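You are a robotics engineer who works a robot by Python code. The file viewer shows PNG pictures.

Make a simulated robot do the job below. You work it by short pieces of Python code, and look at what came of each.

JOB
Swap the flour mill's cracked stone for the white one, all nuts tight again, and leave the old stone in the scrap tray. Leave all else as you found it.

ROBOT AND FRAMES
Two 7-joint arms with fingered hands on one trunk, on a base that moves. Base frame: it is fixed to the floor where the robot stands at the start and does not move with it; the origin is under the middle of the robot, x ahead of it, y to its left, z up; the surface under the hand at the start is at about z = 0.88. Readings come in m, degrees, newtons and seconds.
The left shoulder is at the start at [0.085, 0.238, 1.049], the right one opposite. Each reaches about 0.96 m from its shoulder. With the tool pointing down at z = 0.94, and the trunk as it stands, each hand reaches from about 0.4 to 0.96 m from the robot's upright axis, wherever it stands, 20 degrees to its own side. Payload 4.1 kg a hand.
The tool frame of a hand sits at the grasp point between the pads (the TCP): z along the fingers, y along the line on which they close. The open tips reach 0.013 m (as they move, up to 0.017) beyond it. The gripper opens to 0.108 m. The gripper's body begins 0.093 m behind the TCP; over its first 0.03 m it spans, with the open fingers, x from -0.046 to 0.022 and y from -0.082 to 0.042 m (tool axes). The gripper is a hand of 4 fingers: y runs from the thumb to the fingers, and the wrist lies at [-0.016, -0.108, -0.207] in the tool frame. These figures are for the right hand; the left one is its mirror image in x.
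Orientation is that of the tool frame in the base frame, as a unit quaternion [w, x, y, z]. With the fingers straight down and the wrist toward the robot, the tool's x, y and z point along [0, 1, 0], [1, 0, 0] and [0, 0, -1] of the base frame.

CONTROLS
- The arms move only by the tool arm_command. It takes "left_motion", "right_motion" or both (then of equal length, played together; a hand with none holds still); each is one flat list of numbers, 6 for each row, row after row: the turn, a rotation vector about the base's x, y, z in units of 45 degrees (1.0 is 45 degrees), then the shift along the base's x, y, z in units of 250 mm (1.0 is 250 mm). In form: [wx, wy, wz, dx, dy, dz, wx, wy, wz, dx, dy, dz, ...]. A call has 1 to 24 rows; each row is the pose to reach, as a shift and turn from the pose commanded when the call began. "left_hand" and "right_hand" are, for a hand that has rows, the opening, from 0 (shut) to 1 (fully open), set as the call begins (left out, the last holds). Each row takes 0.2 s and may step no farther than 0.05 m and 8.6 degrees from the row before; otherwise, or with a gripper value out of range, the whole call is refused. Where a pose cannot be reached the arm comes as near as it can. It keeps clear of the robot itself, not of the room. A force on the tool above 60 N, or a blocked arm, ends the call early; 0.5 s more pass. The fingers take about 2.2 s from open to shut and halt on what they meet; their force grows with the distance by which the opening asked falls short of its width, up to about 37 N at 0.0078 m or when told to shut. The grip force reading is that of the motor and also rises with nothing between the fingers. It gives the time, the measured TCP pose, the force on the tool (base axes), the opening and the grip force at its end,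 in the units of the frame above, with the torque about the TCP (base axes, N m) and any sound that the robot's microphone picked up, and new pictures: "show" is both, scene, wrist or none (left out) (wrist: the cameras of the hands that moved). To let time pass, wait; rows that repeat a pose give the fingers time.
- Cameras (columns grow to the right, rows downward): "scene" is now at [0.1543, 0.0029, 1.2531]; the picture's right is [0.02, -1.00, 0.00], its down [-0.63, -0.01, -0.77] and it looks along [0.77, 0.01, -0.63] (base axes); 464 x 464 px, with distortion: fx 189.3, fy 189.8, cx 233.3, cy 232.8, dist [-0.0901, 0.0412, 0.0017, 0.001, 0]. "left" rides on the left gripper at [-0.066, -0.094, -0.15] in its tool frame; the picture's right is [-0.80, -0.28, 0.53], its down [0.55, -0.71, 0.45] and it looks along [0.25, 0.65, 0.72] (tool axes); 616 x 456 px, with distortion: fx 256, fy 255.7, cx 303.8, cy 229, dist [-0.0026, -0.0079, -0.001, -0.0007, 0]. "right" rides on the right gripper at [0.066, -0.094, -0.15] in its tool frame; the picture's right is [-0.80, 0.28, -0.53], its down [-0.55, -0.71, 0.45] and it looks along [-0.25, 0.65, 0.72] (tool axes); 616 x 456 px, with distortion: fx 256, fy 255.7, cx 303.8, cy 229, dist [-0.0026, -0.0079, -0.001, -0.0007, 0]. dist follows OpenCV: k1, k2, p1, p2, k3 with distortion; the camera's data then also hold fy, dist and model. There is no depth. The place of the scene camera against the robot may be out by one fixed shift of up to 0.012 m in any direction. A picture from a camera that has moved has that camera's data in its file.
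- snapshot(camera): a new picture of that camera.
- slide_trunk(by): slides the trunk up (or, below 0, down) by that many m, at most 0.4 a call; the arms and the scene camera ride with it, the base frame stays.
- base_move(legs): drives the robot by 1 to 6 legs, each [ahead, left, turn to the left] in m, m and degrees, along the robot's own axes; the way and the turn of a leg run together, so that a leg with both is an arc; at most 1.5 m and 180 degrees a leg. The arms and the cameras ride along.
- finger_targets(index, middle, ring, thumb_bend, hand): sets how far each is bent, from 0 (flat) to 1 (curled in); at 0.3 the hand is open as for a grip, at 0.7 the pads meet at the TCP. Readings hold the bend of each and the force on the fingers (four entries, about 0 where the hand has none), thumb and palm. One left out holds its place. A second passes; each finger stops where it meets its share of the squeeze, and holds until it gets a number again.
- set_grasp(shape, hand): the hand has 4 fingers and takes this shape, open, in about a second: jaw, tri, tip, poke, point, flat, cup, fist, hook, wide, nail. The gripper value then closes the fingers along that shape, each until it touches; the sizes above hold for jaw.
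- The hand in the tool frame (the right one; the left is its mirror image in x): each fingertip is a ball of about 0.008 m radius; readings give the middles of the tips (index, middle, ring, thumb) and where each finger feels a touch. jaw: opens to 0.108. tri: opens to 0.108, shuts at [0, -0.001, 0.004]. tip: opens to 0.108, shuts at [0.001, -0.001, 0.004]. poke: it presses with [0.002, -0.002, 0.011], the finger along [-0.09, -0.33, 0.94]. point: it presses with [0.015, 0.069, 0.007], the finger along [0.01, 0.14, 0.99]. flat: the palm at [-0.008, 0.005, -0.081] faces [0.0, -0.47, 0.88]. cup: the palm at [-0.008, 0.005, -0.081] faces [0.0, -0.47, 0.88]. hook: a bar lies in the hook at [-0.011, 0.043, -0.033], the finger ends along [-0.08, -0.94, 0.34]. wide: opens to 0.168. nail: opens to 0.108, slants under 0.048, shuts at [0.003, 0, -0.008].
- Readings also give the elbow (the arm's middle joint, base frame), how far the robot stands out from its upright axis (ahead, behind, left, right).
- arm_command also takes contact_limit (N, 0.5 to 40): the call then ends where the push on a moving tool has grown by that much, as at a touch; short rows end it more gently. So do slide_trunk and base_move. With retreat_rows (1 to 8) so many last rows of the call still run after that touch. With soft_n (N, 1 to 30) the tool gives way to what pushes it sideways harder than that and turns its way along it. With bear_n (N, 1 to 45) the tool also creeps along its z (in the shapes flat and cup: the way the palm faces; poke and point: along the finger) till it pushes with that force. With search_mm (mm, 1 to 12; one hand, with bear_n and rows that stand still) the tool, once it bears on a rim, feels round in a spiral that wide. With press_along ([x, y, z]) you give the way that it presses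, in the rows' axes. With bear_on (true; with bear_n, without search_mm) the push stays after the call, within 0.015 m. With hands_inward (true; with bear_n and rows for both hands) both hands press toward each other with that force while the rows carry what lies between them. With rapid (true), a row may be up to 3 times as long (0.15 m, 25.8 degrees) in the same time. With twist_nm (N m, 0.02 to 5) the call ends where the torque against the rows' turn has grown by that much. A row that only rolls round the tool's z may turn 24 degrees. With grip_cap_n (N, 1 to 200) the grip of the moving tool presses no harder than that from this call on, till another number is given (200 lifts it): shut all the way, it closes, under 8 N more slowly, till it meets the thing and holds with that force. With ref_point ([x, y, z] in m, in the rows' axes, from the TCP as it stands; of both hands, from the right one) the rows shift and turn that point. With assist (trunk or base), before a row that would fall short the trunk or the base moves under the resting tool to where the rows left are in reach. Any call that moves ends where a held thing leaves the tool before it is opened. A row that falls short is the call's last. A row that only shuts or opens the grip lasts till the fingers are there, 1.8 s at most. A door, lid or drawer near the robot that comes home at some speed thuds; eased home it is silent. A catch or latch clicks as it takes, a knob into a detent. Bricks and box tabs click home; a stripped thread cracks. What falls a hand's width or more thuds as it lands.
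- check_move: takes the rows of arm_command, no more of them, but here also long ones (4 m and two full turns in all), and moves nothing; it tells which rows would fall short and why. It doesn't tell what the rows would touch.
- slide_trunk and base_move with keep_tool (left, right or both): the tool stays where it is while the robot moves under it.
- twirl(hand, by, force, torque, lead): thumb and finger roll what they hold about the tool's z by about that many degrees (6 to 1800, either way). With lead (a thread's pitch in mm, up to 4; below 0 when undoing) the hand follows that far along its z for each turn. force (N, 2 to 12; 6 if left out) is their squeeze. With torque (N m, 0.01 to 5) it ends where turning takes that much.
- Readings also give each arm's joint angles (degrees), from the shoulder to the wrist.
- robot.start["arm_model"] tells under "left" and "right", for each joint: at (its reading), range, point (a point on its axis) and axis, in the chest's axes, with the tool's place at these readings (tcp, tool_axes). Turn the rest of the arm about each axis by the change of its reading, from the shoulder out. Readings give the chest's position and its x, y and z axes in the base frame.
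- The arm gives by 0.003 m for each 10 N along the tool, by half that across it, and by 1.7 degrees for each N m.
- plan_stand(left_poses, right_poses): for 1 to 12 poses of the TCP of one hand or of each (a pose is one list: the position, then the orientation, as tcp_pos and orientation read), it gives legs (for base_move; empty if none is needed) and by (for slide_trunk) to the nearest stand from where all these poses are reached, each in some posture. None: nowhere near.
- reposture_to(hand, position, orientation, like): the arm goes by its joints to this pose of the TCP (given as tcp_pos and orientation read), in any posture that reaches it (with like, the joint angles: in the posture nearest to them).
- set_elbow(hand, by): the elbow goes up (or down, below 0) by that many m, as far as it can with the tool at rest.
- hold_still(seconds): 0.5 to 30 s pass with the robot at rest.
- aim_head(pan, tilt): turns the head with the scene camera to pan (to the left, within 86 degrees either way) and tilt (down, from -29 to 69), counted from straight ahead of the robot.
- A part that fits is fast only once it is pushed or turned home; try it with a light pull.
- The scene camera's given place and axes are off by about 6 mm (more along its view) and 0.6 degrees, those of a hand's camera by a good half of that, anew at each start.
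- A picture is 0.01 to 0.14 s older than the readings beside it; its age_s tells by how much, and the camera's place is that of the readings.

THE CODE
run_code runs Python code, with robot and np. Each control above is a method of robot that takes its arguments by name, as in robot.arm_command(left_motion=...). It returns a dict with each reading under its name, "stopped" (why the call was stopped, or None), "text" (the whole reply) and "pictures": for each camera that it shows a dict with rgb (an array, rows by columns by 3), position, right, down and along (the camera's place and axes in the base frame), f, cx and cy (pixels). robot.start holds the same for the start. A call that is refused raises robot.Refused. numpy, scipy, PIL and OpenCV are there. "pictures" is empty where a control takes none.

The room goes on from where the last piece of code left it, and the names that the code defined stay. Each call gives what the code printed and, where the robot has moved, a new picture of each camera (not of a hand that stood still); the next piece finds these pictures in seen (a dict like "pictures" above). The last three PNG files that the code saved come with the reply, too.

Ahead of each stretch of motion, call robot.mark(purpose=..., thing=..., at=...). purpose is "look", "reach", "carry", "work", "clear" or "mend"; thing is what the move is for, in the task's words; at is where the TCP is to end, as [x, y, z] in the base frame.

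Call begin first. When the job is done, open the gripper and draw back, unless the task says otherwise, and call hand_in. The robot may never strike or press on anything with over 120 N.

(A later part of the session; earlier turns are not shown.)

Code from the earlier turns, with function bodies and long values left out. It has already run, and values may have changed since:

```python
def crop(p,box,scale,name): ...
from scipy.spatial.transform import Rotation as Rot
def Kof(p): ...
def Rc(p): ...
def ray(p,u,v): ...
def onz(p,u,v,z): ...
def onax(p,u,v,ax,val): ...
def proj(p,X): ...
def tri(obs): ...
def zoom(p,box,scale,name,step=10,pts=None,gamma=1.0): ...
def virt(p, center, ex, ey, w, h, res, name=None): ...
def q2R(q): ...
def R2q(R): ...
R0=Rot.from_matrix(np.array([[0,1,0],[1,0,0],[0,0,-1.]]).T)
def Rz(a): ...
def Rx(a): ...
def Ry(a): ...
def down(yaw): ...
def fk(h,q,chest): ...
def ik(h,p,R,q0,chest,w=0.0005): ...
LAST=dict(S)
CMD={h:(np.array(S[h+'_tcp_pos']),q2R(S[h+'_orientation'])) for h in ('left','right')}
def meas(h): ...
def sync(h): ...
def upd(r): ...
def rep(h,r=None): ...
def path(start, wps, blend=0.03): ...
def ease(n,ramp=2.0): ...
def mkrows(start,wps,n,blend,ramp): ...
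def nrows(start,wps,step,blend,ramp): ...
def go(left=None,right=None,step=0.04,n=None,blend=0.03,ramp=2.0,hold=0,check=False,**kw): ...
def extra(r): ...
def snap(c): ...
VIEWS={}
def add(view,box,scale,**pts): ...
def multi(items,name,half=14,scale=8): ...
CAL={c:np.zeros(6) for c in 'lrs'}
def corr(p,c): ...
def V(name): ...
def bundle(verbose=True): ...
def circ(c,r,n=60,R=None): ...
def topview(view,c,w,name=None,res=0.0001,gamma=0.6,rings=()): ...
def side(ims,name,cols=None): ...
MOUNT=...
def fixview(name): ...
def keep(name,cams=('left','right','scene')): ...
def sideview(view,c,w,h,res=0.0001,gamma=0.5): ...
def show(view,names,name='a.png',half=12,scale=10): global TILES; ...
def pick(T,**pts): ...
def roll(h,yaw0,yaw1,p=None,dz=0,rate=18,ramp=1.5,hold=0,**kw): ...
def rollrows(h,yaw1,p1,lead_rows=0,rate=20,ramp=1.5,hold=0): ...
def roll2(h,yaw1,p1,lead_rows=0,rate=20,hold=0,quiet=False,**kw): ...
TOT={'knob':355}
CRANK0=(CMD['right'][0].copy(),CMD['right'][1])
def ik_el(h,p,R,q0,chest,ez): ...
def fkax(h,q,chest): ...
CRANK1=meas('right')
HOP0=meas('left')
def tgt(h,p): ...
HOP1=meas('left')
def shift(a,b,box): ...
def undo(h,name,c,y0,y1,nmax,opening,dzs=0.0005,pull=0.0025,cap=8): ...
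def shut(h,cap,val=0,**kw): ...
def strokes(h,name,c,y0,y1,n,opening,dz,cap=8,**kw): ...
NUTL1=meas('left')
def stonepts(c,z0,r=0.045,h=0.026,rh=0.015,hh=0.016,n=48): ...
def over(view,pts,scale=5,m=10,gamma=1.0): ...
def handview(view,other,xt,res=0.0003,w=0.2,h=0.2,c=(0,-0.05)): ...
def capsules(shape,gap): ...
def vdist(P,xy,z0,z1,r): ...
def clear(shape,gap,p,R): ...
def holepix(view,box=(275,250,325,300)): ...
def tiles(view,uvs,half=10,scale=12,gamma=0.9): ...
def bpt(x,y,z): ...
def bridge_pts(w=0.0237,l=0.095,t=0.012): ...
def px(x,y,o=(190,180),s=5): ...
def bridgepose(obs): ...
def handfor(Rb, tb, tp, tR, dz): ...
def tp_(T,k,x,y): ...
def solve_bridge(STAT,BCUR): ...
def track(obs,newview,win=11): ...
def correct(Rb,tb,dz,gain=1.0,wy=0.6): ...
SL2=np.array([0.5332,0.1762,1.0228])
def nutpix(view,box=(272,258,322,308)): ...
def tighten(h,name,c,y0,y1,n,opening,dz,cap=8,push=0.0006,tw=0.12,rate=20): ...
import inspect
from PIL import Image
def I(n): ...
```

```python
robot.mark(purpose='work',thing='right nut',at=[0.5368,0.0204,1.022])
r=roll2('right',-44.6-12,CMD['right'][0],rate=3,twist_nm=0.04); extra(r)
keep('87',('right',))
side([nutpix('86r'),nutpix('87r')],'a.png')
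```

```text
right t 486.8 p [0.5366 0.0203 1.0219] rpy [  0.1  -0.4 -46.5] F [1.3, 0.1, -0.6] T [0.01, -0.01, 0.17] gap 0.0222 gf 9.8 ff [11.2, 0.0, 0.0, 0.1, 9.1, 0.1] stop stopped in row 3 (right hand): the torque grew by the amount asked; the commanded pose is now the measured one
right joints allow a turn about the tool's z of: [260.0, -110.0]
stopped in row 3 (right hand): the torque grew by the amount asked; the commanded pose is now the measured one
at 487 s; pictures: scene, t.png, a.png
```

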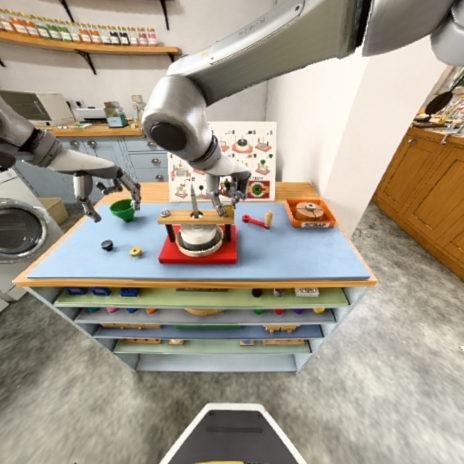

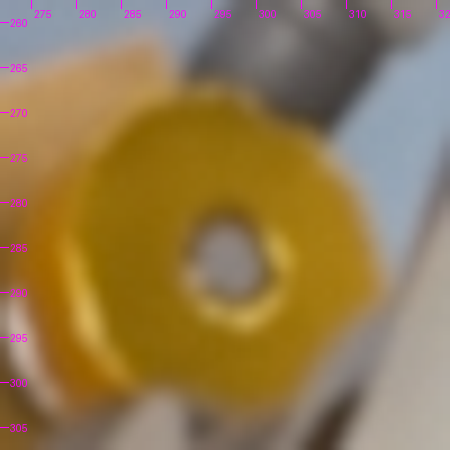

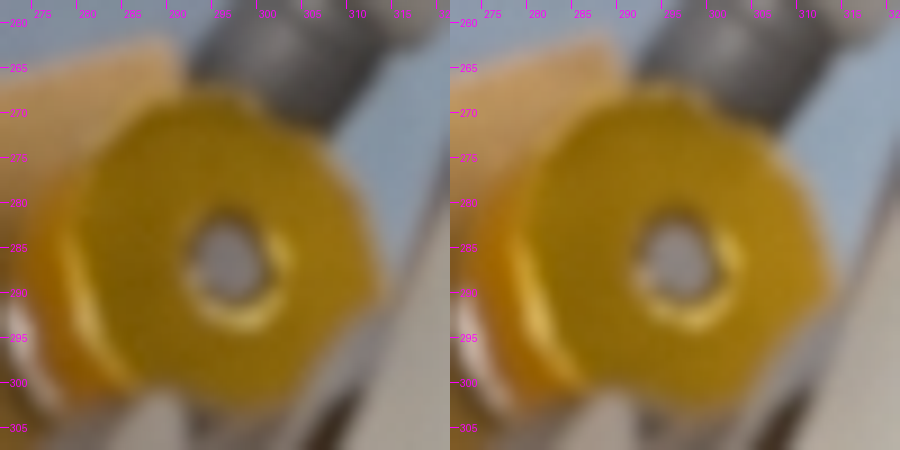

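```python
def camat(h,p,R):
    q=dict(VIEWS['86'+h[0]]); m=MOUNT[h[0]]
    q['position']=np.array(p)+R.apply(m[0]); q['right'],q['down'],q['along']=[R.apply(a) for a in m[1:]]
    return corr(q,CAL[h[0]])
pts=np.array([SL2,[0.5335,0.1,1.089],[0.5345,0.0995,1.0015],[0.6185,-0.112,0.936]])
for p,R in [((0.56,-0.13,1.04),Rz(-20)*Rx(40)*R0),((0.52,-0.10,1.06),Rz(-10)*Rx(30)*R0),((0.497,-0.09,1.06),down(38)),((0.52,-0.09,1.06),down(0)),((0.53,-0.10,1.06),Rz(-20)*Rx(40)*R0)]:
    q=camat('right',p,R); print(p,np.round(q['position'],3),np.round(proj(q,pts)), np.round(np.linalg.norm(pts-q['position'],axis=1),3))
a=topview('86l',[0.501,0.276,0.9065],0.05,rings=(0.011,0.003))
b=topview('86l',[0.516,0.366,0.917],0.05,rings=(0.015,))
side([a,b],'a.png')
```

```text
(0.56, -0.13, 1.04) [ 0.459 -0.144  1.197] [[ -83.  366.]
 [-101.  319.]
 [  20.  371.]
 [ 291.  293.]] [0.373 0.278 0.322 0.308]
(0.52, -0.1, 1.06) [ 0.428 -0.104  1.223] [[ -4. 253.]
 [ 19. 210.]
 [ 89. 276.]
 [312. 269.]] [0.36  0.266 0.319 0.345]
(0.497, -0.09, 1.06) [ 0.386 -0.095  1.211] [[198.  70.]
 [248.  66.]
 [220. 137.]
 [323. 295.]] [0.361 0.273 0.322 0.361]
(0.52, -0.09, 1.06) [ 0.43  -0.026  1.211] [[-62.  75.]
 [ 29.  56.]
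 [ 57. 166.]
 [285. 259.]] [0.295 0.204 0.266 0.345]
(0.53, -0.1, 1.06) [ 0.429 -0.114  1.217] [[ -7. 339.]
 [  2. 290.]
 [ 91. 340.]
 [316. 278.]] [0.365 0.271 0.322 0.339]
at 487 s; pictures: a.png
```

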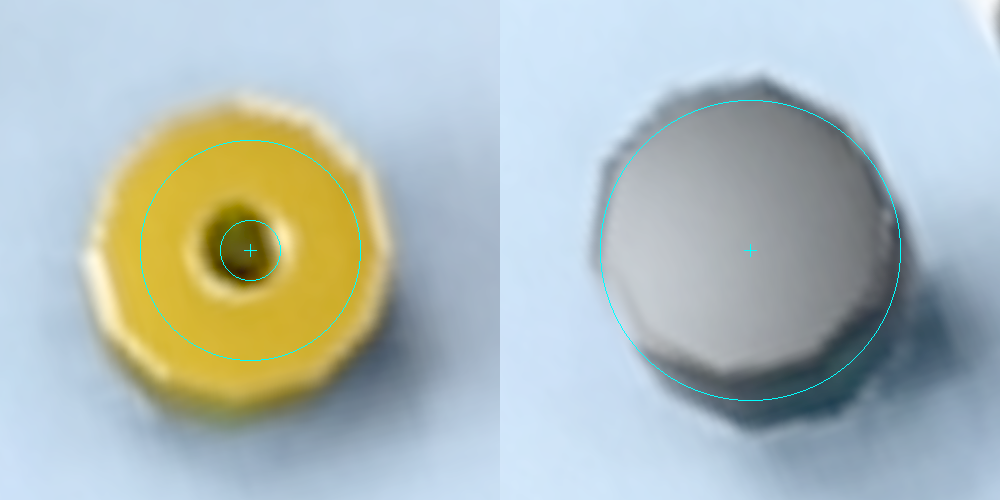

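```python
RS=(np.array([0.52,-0.11,1.06]),Rz(0)*Rx(35)*R0)
q=camat('right',*RS); print(np.round(q['position'],3),np.round(proj(q,pts)))
wr=[(CMD['right'][0]+[0,0,0.04],CMD['right'][1],0.02),(np.array([0.53,-0.04,1.075]),Rz(-25)*Rx(10)*R0),RS]
NL=np.array([0.5016,0.277,0.9058])
wl=[(NL+[0,0,0.035],down(22))]
go(left=wl,right=wr,check=True)
```

```text
[ 0.43  -0.144  1.221] [[ 54. 232.]
 [ 64. 196.]
 [121. 258.]
 [325. 273.]]
13 rows: left hand would fall short: row 8, 9, 10, 11, 12, 13 (row 8: joint 3, 4 at its end (1 is at the shoulder); short by 0.009 m and 6.0 degrees; another posture of the arm reaches the last pose; with assist the robot looks for a place from which the rows are in reach)
left fingertips at the last pose, as now bent (base frame): [[0.543, 0.284, 0.935], [0.537, 0.303, 0.936], [0.483, 0.299, 1.0], [0.459, 0.266, 0.937]]
right fingertips at the last pose, as now bent (base frame): [[0.538, -0.107, 1.057], [0.517, -0.153, 1.107], [0.516, -0.172, 1.103], [0.499, -0.108, 1.057]]
at 487 s; pictures: scene
```

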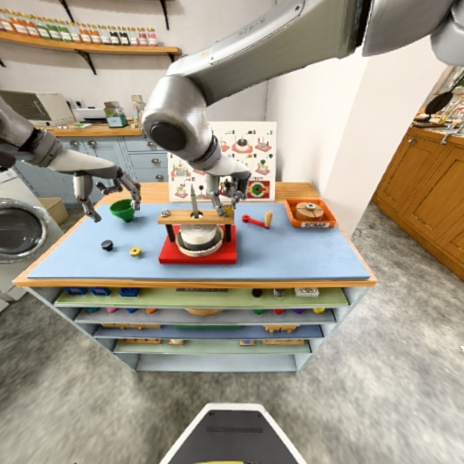

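```python
for y in (-40,-25,-10,0):
    print(y)
    go(left=[(NL+[0,0,0.035],down(y)),(NL,down(y),0),(NL+[0,0,0.14],down(y)),(SL2+[0,0,0.022],down(20))],check=True)
```

```text
-40
18 rows: left hand would fall short: row 15, 16, 17, 18 (row 15: the arm would meet the other arm; short by 0.012 m and 7.0 degrees; the last pose is in reach with the trunk moved by 0.1 m; with assist the robot looks for a place from which the rows are in reach)
left fingertips at the last pose, as now bent (base frame): [[0.575, 0.182, 1.039], [0.569, 0.201, 1.04], [0.516, 0.199, 1.104], [0.49, 0.166, 1.041]]
-25
16 rows: left hand would fall short: row 13, 14, 15, 16 (row 13: the arm would meet the other arm; short by 0.01 m and 4.0 degrees; the last pose is in reach with the trunk moved by 0.1 m; with assist the robot looks for a place from which the rows are in reach)
left fingertips at the last pose, as now bent (base frame): [[0.575, 0.182, 1.039], [0.569, 0.201, 1.04], [0.516, 0.199, 1.104], [0.49, 0.166, 1.041]]
-10
16 rows: left hand would fall short: row 6, 7, 8, 9, 14, 15, 16 (row 6: joint 3, 4 at its end (1 is at the shoulder); short by 0.009 m and 3.0 degrees; the last pose is in reach with the trunk moved by 0.1 m; with assist the robot looks for a place from which the rows are in reach)
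left fingertips at the last pose, as now bent (base frame): [[0.575, 0.182, 1.039], [0.569, 0.201, 1.04], [0.516, 0.199, 1.104], [0.49, 0.166, 1.041]]
0
16 rows: left hand would fall short: row 7, 8, 9, 10, 11, 14, 15, 16 (row 7: joint 3, 4 at its end (1 is at the shoulder); short by 0.014 m and 7.0 degrees; the last pose is in reach with the trunk moved by 0.1 m; with assist the robot looks for a place from which the rows are in reach)
left fingertips at the last pose, as now bent (base frame): [[0.575, 0.182, 1.039], [0.569, 0.201, 1.04], [0.516, 0.199, 1.104], [0.49, 0.166, 1.041]]
at 487 s; pictures: scene
```

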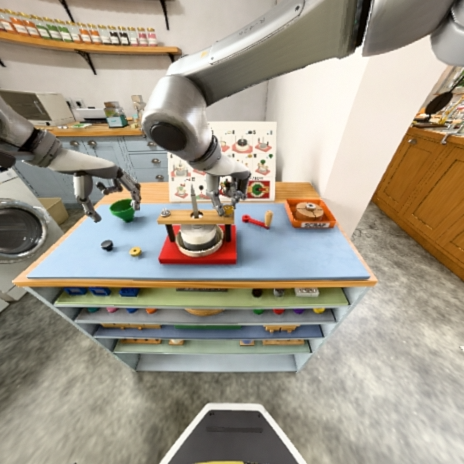

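```python
robot.mark(purpose='clear',thing='right nut',at=list(RS[0]))
r=upd(robot.arm_command(right_motion=[0.]*6,right_hand=0.42)); rep('right')
robot.mark(purpose='reach',thing='left nut',at=list(NL))
r=upd(robot.set_grasp(shape='tip',hand='left')); rep('left')
r=go(left=[(NL+[0,0,0.03],down(-40))],right=wr,left_hand=0.44)
keep('88')
print(LAST['left_fingertips'],LAST['right_elbow'],LAST['right_joint angles'])
a=topview('88l',[0.5016,0.277,0.9065],0.05,rings=(0.015,0.003))
side([I('88l'),I('88r'),a,I('88s')],'a.png',cols=2)
```

```text
right t 488.5 p [0.5354 0.0206 1.022 ] rpy [ -0.   -0.4 -46.8] F [-0.2, 0.0, -0.9] T [0.03, -0.01, -0.01] gap 0.0462 gf 0.1 ff [0.0, 0.0, 0.0, 0.0, 0.0, 0.0] stop None
left t 489.4 p [0.5047 0.2821 1.0344] rpy [  0.3   0.  -47.7] F [1.0, -0.2, 0.2] T [0.0, 0.02, -0.02] gap 0.1007 gf 0.2 ff [0.0, 0.0, 0.1, 0.0, 0.0, 0.0] stop None
left t 493.1 p [0.5008 0.2781 0.9346] rpy [  0.2   0.2 -39.7] F [-0.4, -0.4, 0.7] T [-0.01, 0.01, 0.0] gap 0.0467 gf 0.0 ff [0.0, 0.0, 0.1, 0.0, 0.0, 0.1] stop None
right t 493.1 p [ 0.5189 -0.1096  1.0608] rpy [35.3  0.1 -0.4] F [-0.2, 0.0, 0.3] T [-0.04, -0.02, 0.01] gap 0.0462 gf 0.1 ff [0.0, 0.0, 0.0, 0.1, 0.0, 0.1] stop None
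[[0.0, 0.0308, 0.0032], [0.0104, -0.0039, -0.0514], [0.0265, -0.008, -0.0599], [0.0033, -0.0305, 0.0031]] [0.2496, -0.5334, 1.2415] [115.1, 84.6, -93.0, 120.8, -83.0, 42.3, -101.4]
at 493 s; pictures: scene, right, left, a.png
```

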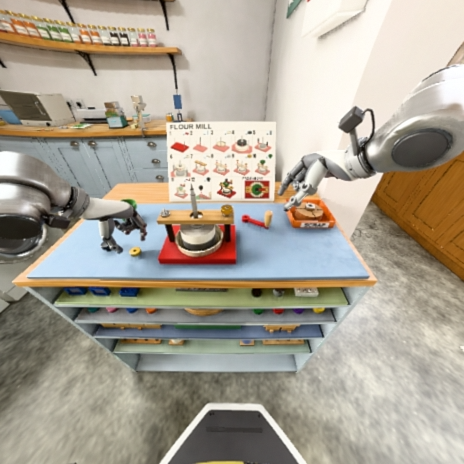

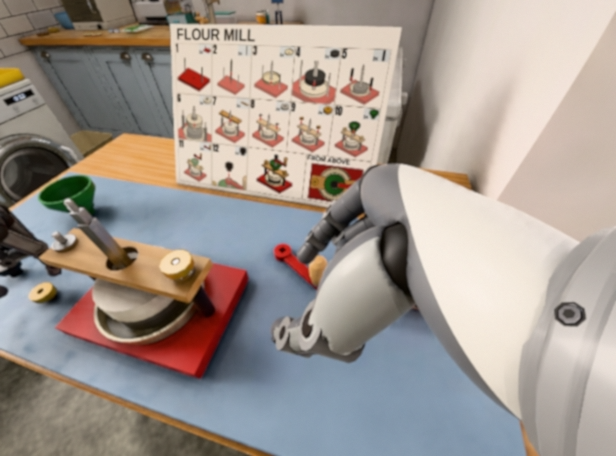

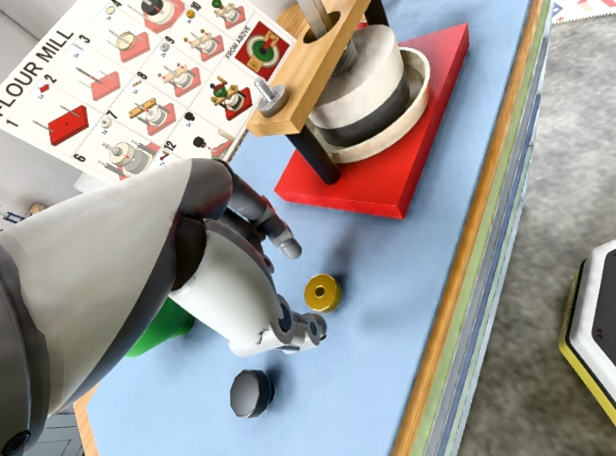

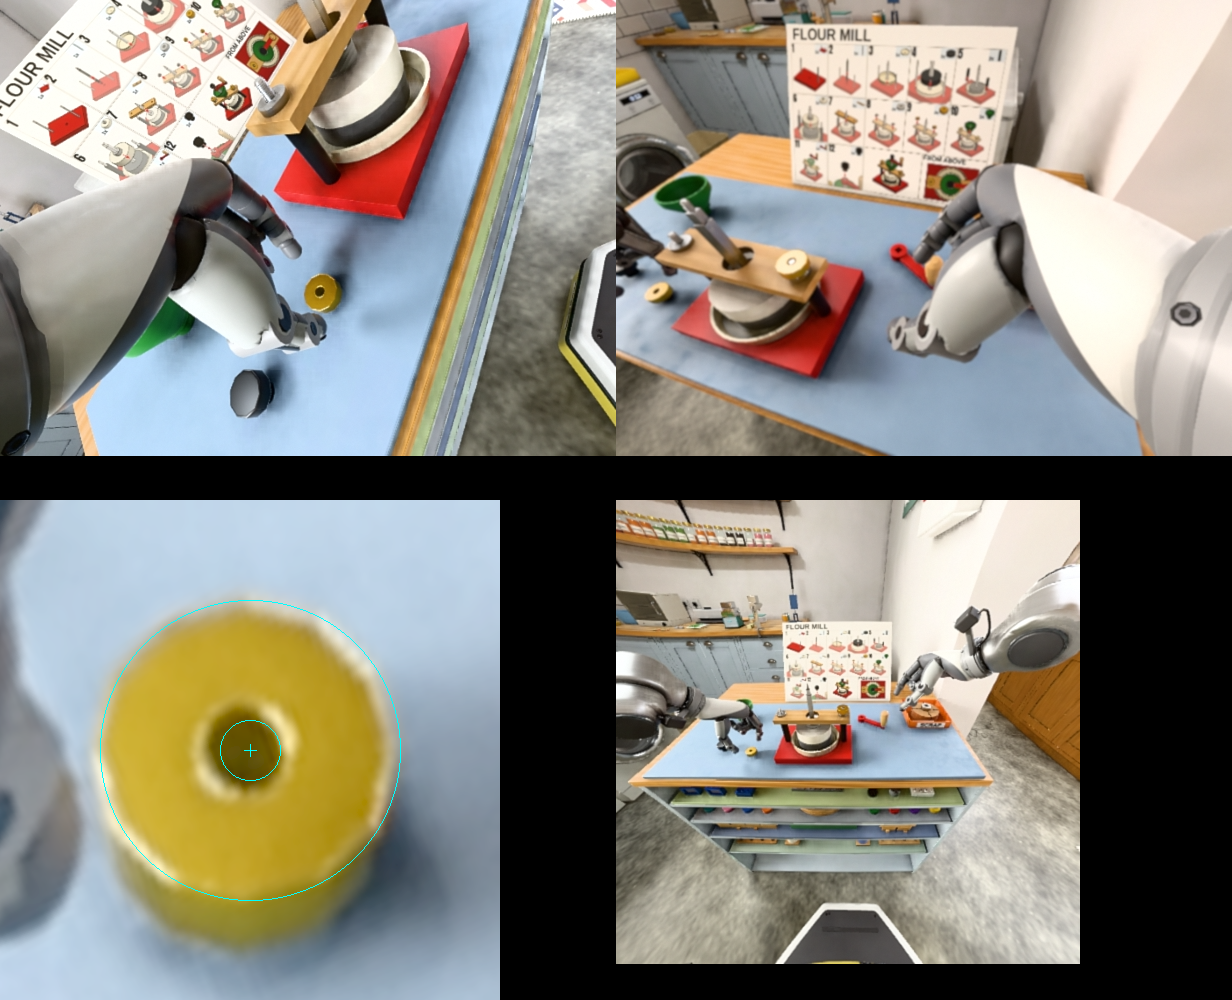

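```python
p=tgt('left',[0.5009,0.2763,0.9054])
r=go(left=[(p,down(-40))],step=0.012,contact_limit=4)
r=shut('left',7)
keep('89',('left',))
zoom(VIEWS['89l'],(260,230,380,350),6,'a.png',10,gamma=0.8)
```

```text
left t 494.8 p [0.501  0.2744 0.9042] rpy [  0.3   0.1 -39.8] F [0.2, 0.0, 0.7] T [-0.03, -0.04, 0.01] gap 0.0467 gf 0.1 ff [0.8, 0.0, 0.0, 0.0, 0.0, 0.1] stop None
left t 495.7 p [0.5009 0.2743 0.9046] rpy [  0.2   0.2 -39.7] F [1.0, -0.6, 1.7] T [-0.01, -0.01, 0.04] gap 0.0246 gf 0.0 ff [1.8, 0.0, 0.0, 0.0, 0.9, 0.1] stop None
   tips [[0.0007, 0.0222, 0.0051], [0.0104, -0.0039, -0.0514], [0.0265, -0.008, -0.0599], [0.0011, -0.0211, 0.0034]]
at 496 s; pictures: scene, left, a.png
```

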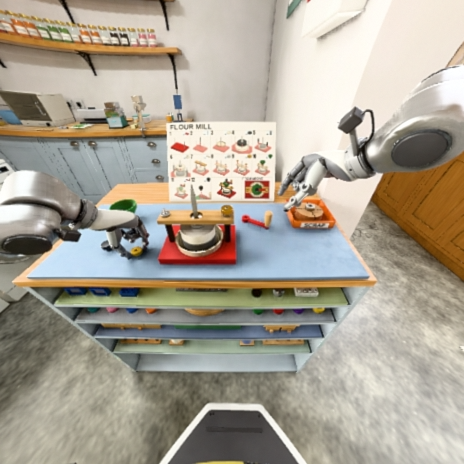

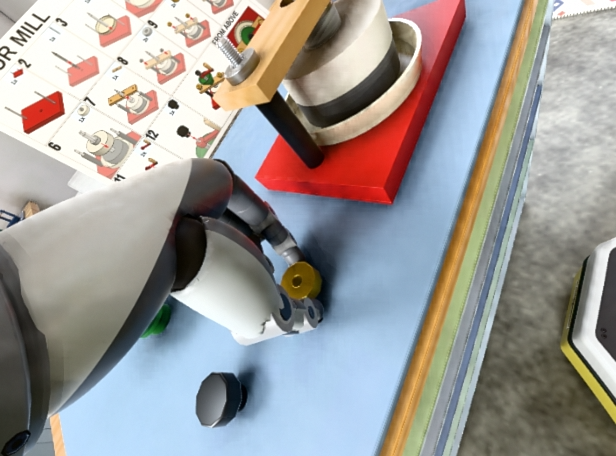

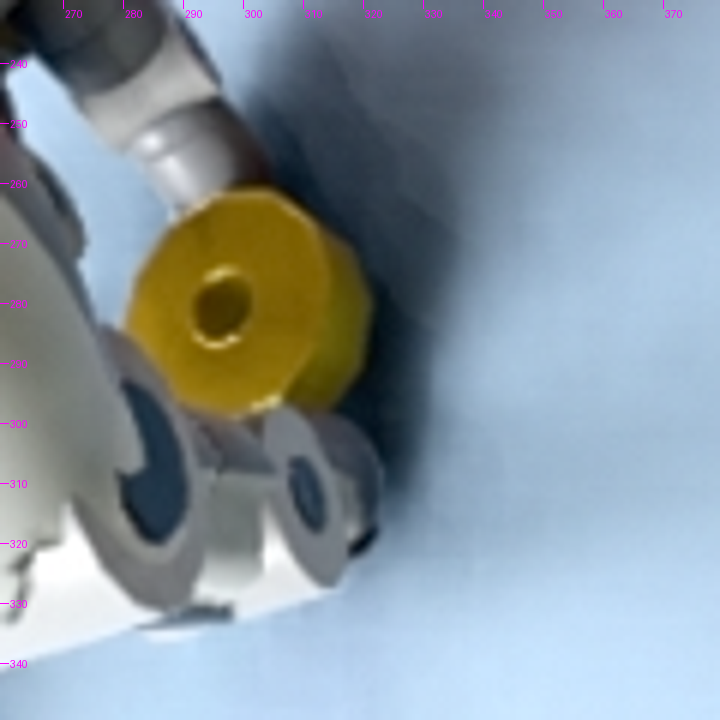

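```python
keep('89',('left',)); rep('left'); print(LAST['left_fingertips'],LAST.get('left_touch'))
tp,tR=meas('left')
c=onz(V('89l'),296.2,280.2,0.9065); print(c, tR.inv().apply(c-tp))
a=topview('89l',[c[0],c[1],0.9065],0.05,rings=(0.015,0.003))
side([a,nutpix('89l')],'a.png')
```

```text
left t 495.7 p [0.5009 0.2743 0.9046] rpy [  0.2   0.2 -39.7] F [1.0, -0.6, 1.7] T [-0.01, -0.01, 0.04] gap 0.0246 gf 0.0 ff [1.8, 0.0, 0.0, 0.0, 0.9, 0.1] stop None
[[0.0007, 0.0222, 0.0051], [0.0104, -0.0039, -0.0514], [0.0265, -0.008, -0.0599], [0.0011, -0.0211, 0.0034]] [[-0.0029, 0.0217, 0.0121], None, None, [-0.0014, -0.0148, 0.0048]]
[0.5036 0.2747 0.9065] [ 0.0021  0.0018 -0.0019]
at 496 s; pictures: t.png, a.png
```

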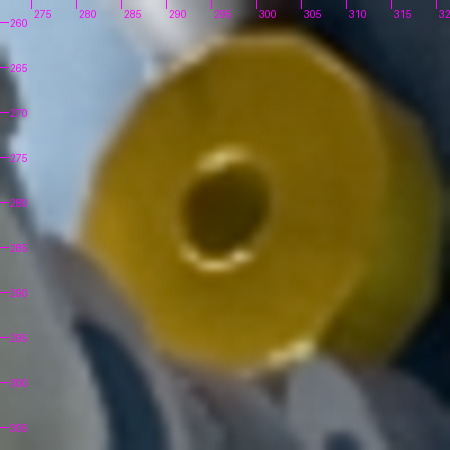

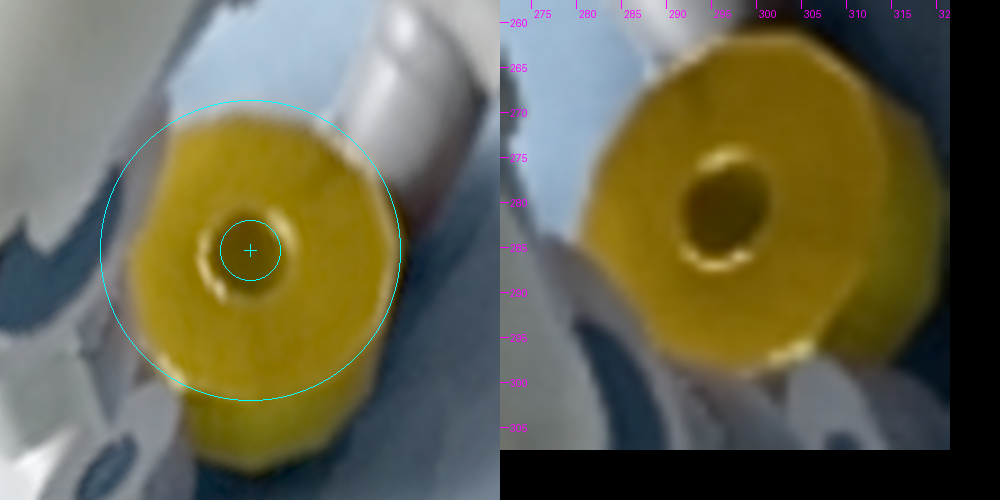

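```python
r=go(left=[(CMD['left'][0]+[0.0003,0.0006,0.0013],down(-40))],n=1,hold=3,left_hand=0,grip_cap_n=7)
keep('90',('left',)); print(LAST['left_fingertips'],LAST.get('left_touch'))
tp,tR=meas('left')
side([nutpix('89l'),nutpix('90l')],'a.png')
```

```text
left t 497.0 p [0.501  0.2753 0.9056] rpy [  0.2   0.2 -39.7] F [0.0, -0.2, -0.9] T [0.01, 0.0, 0.04] gap 0.0236 gf 7.1 ff [6.7, 0.0, 0.0, 0.1, 6.5, 0.0] stop None
[[-0.0003, 0.0194, 0.0052], [0.0093, -0.004, -0.0612], [0.0277, -0.0059, -0.0698], [0.0012, -0.0193, 0.0028]] [[0.0003, 0.0154, 0.004], None, None, [0.0002, -0.0133, 0.0029]]
at 497 s; pictures: scene, t.png, a.png
```

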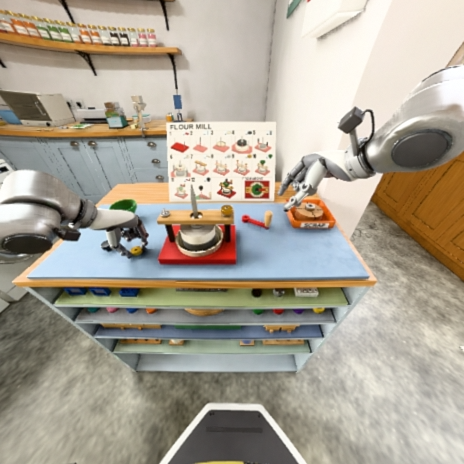

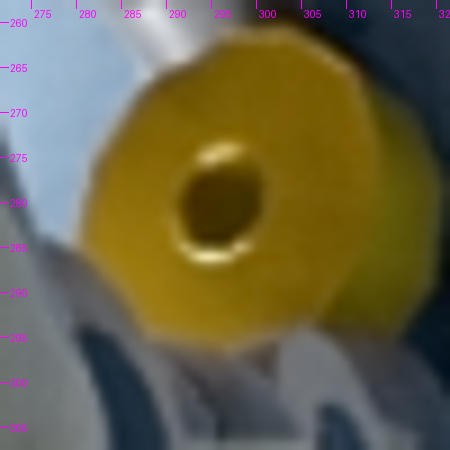

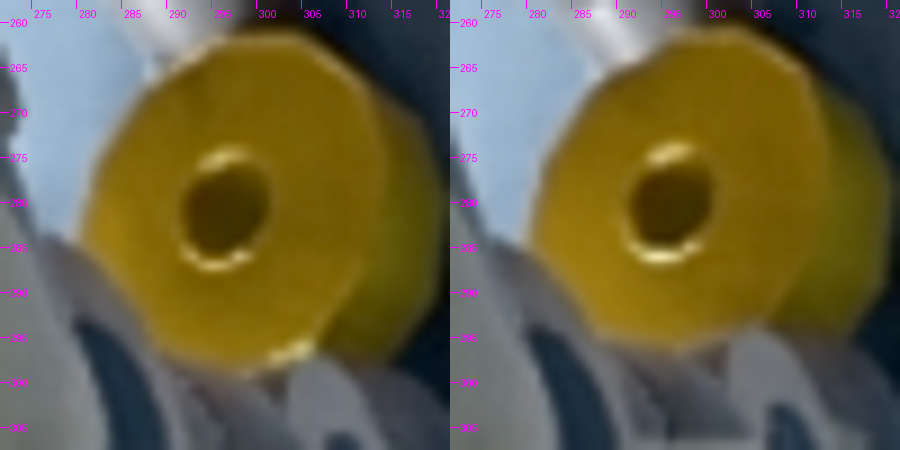

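```python
tp,tR=meas('left')
c=onz(V('90l'),295.8,279.5,0.9065); nutoff=tR.inv().apply(c-tp); print(c,nutoff)
off=np.array([0.001,0.001,0])
Y=20
pe=SL2+[0,0,0.022]-down(Y).apply(off)
w=[(CMD['left'][0]+[0,0,0.03],down(-40),0.02),(np.array([0.508,0.262,1.055]),down(-22),0.05),(pe+[0,0,0.014],down(Y),0.012),(pe,down(Y))]
r=go(left=w,check=True,step=0.035)
if 'fall short' not in r['text']:
    robot.mark(purpose='carry',thing='left nut',at=list(SL2))
    r=go(left=w,step=0.035)
    keep('91'); print(LAST['left_fingertips'],LAST.get('left_touch'))
    c=SL2+[0,0,0.008]
    side([sideview('91l',c,0.06,0.06),sideview('91r',c,0.06,0.06),sideview('91s',c,0.06,0.06),nutpix('91l')],'a.png',cols=2)
```

```text
[0.5051 0.2754 0.9065] [ 0.0027  0.0031 -0.0009]
14 rows: every row is in reach
left fingertips at the last pose, as now bent (base frame): [[0.551, 0.182, 1.039], [0.525, 0.182, 1.105], [0.517, 0.198, 1.114], [0.514, 0.17, 1.041]]
left t 500.3 p [0.532  0.1735 1.0439] rpy [ 0.5 -0.1 20.5] F [-0.5, 0.3, -0.6] T [-0.07, -0.03, 0.0] gap 0.0236 gf 7.6 ff [6.8, 0.1, 0.0, 0.0, 6.7, 0.1] stop None
[[0.0, 0.02, 0.0036], [0.0096, -0.002, -0.0639], [0.0268, -0.0046, -0.071], [0.0012, -0.0193, 0.0028]] [[0.0009, 0.016, 0.0037], None, None, [0.0003, -0.0133, 0.0028]]
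at 500 s; pictures: scene, left, t.png, a.png
```

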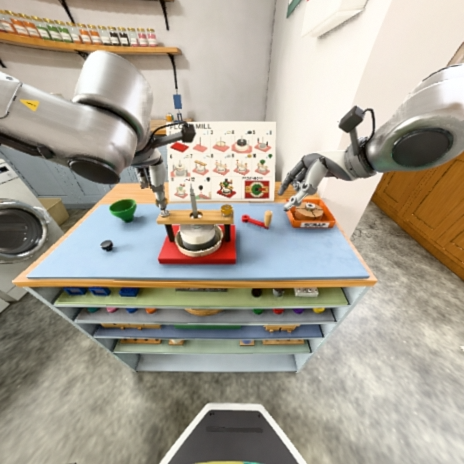

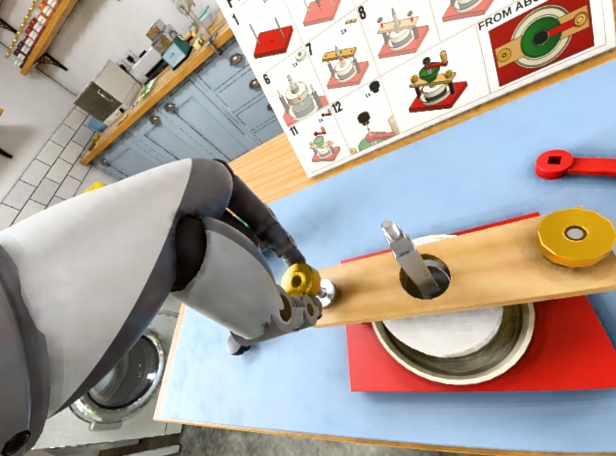

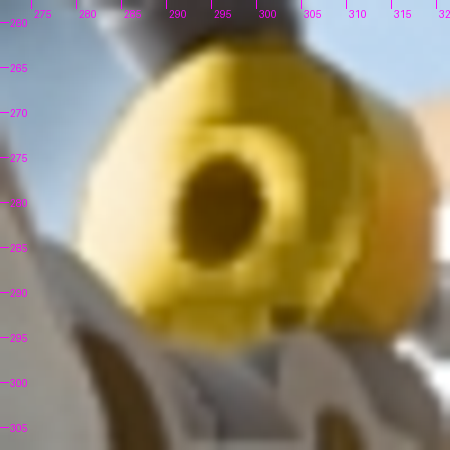

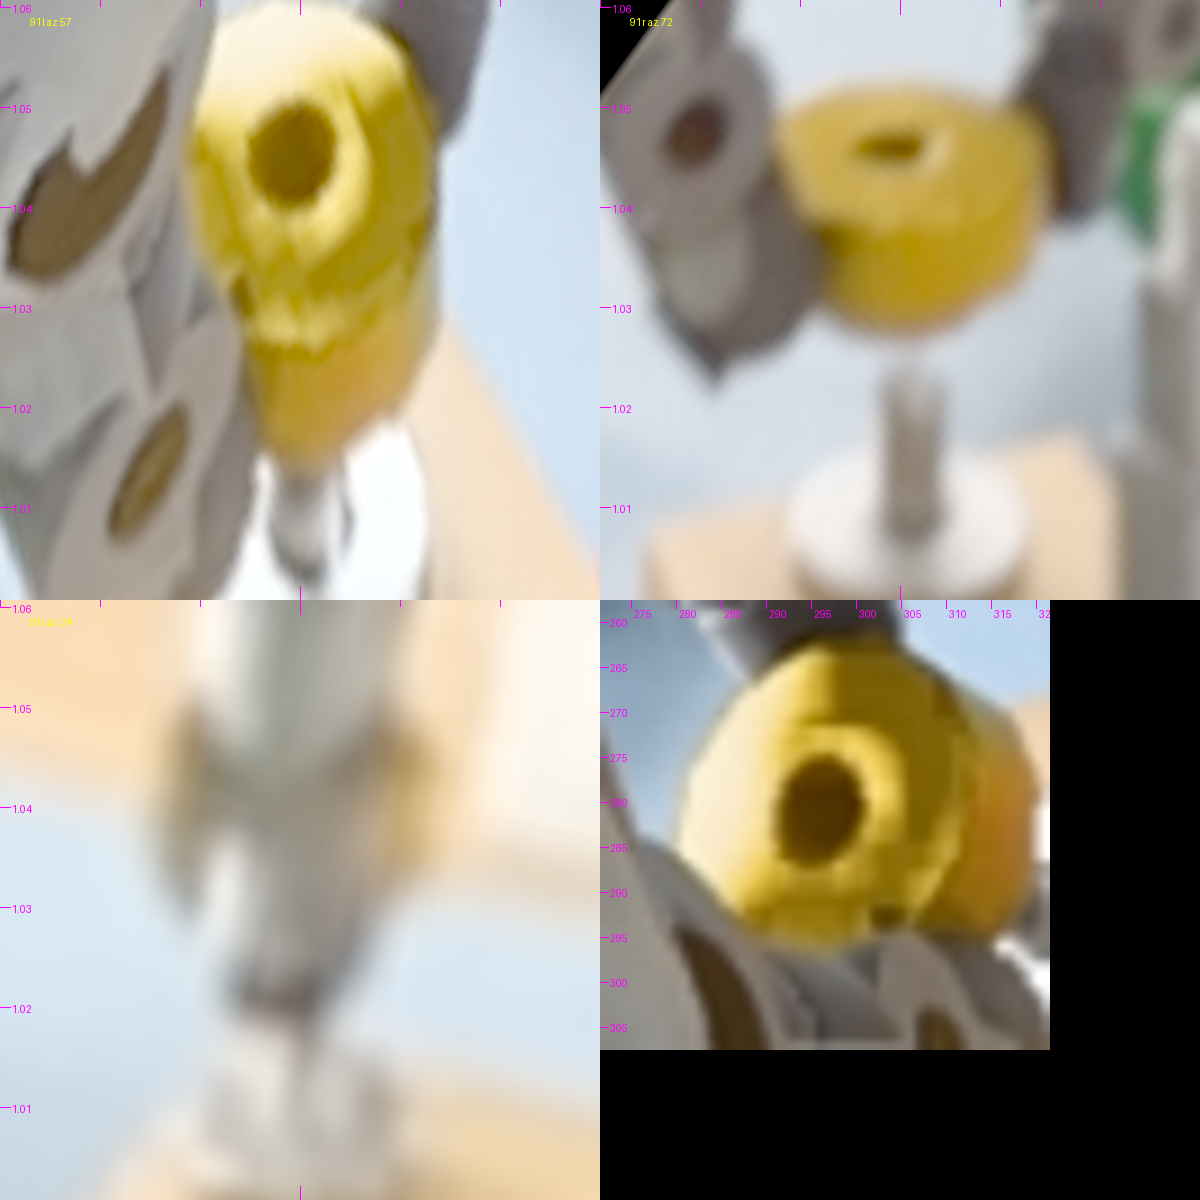

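```python
p=CMD['left'][0]+[0.0013,0.0004,0]
r=go(left=[(p+[0,0,-0.004],down(20),0.001),(np.r_[p[:2],1.0255],down(20))],step=0.004,contact_limit=2.5); extra(r)
keep('92'); print(LAST['left_fingertips'],LAST.get('left_touch'))
c=SL2+[0,0,0.0]
side([sideview('92l',c,0.06,0.06),sideview('92r',c,0.06,0.06),nutpix('91l'),nutpix('92l')],'a.png',cols=2)
```

```text
left t 502.4 p [0.5333 0.1745 1.0242] rpy [ 0.4  0.  20.5] F [-1.2, 1.3, -1.2] T [0.03, -0.01, 0.02] gap 0.0247 gf 7.4 ff [6.8, 0.0, 0.0, 0.0, 6.9, 0.0] stop stopped in row 7 (left hand): the force on the tool changed by as much as was asked; the commanded pose now lies on the row's line, as far along as the tool got
left joints allow a turn about the tool's z of: [260.0, -120.0]
stopped in row 7 (left hand): the force on the tool changed by as much as was asked; the commanded pose now lies on the row's line, as far along as the tool got
[[-0.0012, 0.0185, 0.0046], [0.0096, -0.002, -0.0639], [0.0268, -0.0046, -0.071], [0.0007, -0.0205, 0.0028]] [[-0.0006, 0.0135, 0.0046], None, None, [0.0007, -0.0144, 0.0033]]
at 502 s; pictures: scene, left, t.png, a.png
```

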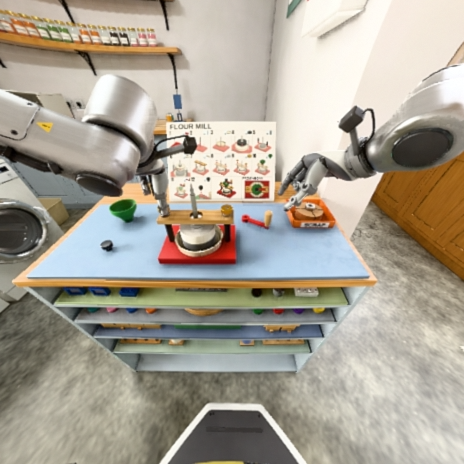

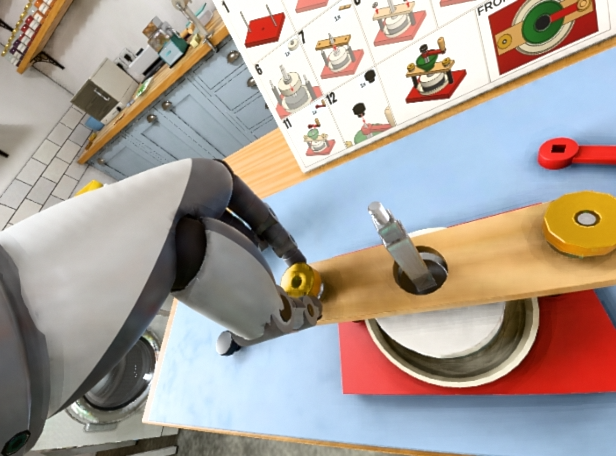

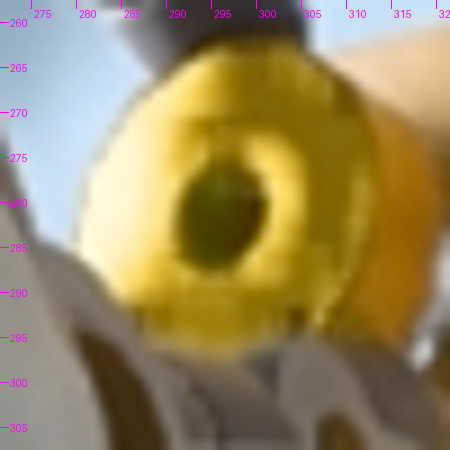

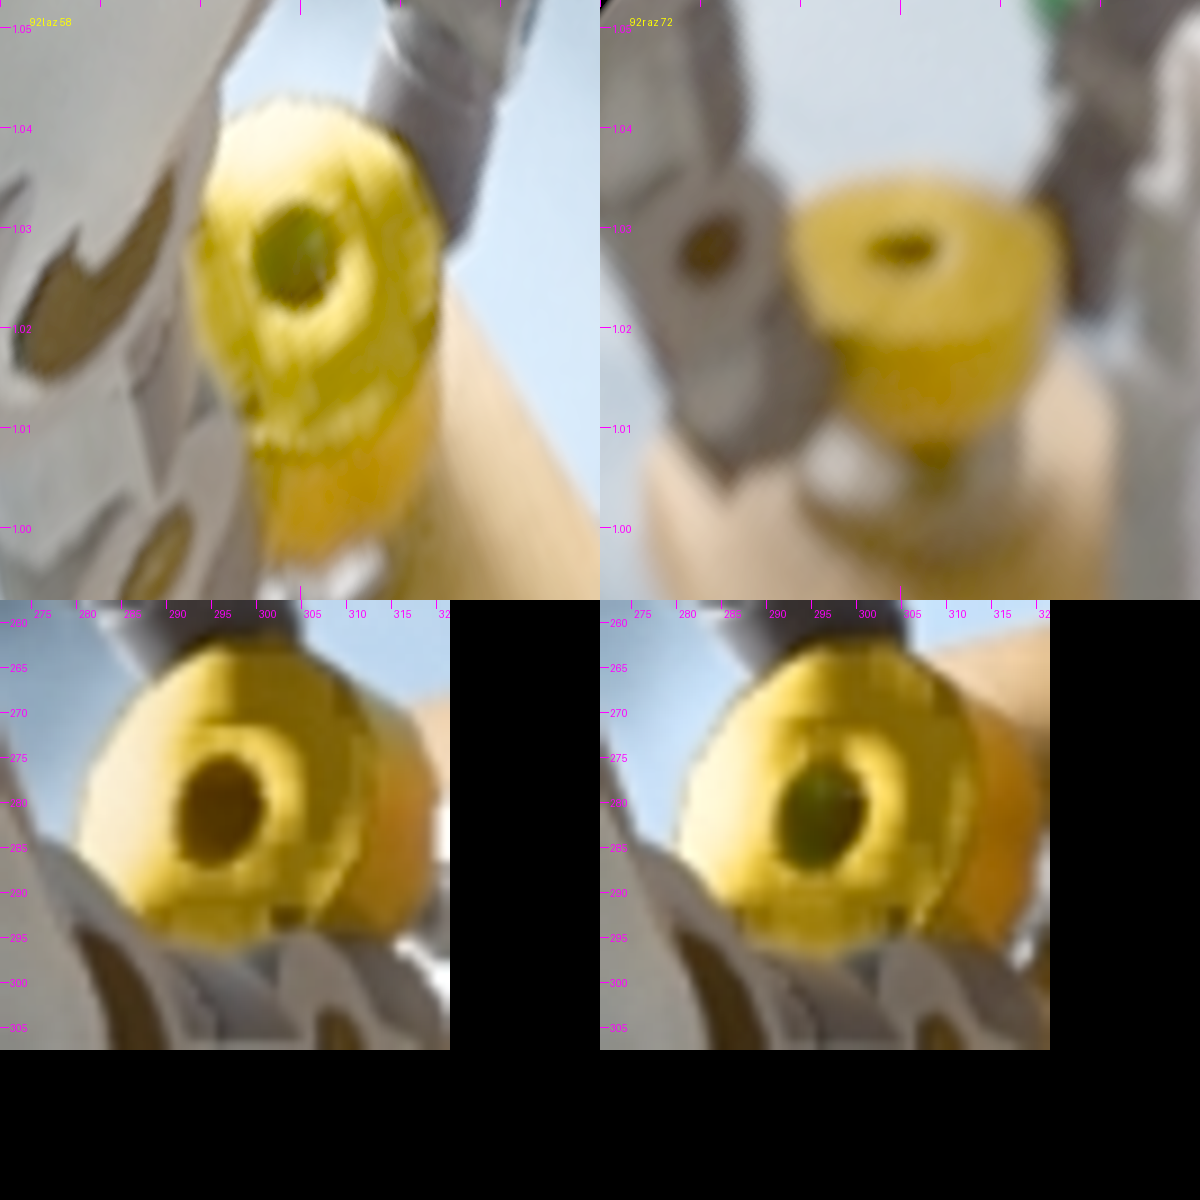

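```python
def rollabout(h,yaw1,cen,dz,rate=20,**kw):
    p0,Rs=CMD[h]; yaw0=(Rs*R0.inv()).as_euler('xyz',degrees=True)[2]
    tilt=(down(yaw0)*Rs.inv()).as_rotvec(); n=1
    while np.max(np.diff(np.r_[0,ease(n,1.5)]))*abs(yaw1-yaw0)>rate: n+=1
    o=np.r_[p0[:2]-np.array(cen[:2]),0]; rows=[]
    for s in ease(n,1.5):
        Rr=Rz((yaw1-yaw0)*s); d=Rr.apply(o)-o+[0,0,dz*s]
        rows.append(np.r_[(Rr*Rot.from_rotvec(tilt*s)).as_rotvec()/np.radians(45),d/0.25])
    r=upd(robot.arm_command(**{h+'_motion':[float(x) for x in np.ravel(rows)]},**kw))
    if r['stopped']: sync(h)
    else: CMD[h]=(p0+d,down(yaw1))
    rep(h); return r
robot.mark(purpose='work',thing='left nut',at=[0.5335,0.1765,1.022])
print(CMD['left'][0])
TOT['tL']=0
r=rollabout('left',-130,[0.5332,0.1762],-0.0008,twist_nm=0.12); extra(r); TOT['tL']-=150
keep('93'); print(LAST['left_fingertips'],LAST.get('left_touch'))
c=SL2+[0,0,0.0]
side([sideview('93l',c,0.06,0.06),sideview('93r',c,0.06,0.06),nutpix('92l'),nutpix('93l')],'a.png',cols=2)
```

```text
[0.5333 0.1745 1.0242]
left t 505.4 p [0.5309 0.1784 1.0247] rpy [  -0.1   -0.  -130. ] F [1.5, -0.4, -0.9] T [0.0, -0.01, 0.01] gap 0.0247 gf 7.2 ff [6.4, 0.1, 0.0, 0.0, 6.8, 0.0] stop None
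left joints allow a turn about the tool's z of: [110.0, -270.0]
[[0.0, 0.0188, 0.0039], [0.0096, -0.002, -0.0639], [0.0268, -0.0046, -0.071], [0.0007, -0.0205, 0.0028]] [[0.0004, 0.014, 0.0041], None, None, [-0.0003, -0.0135, 0.0032]]
at 505 s; pictures: scene, left, t.png, a.png
```

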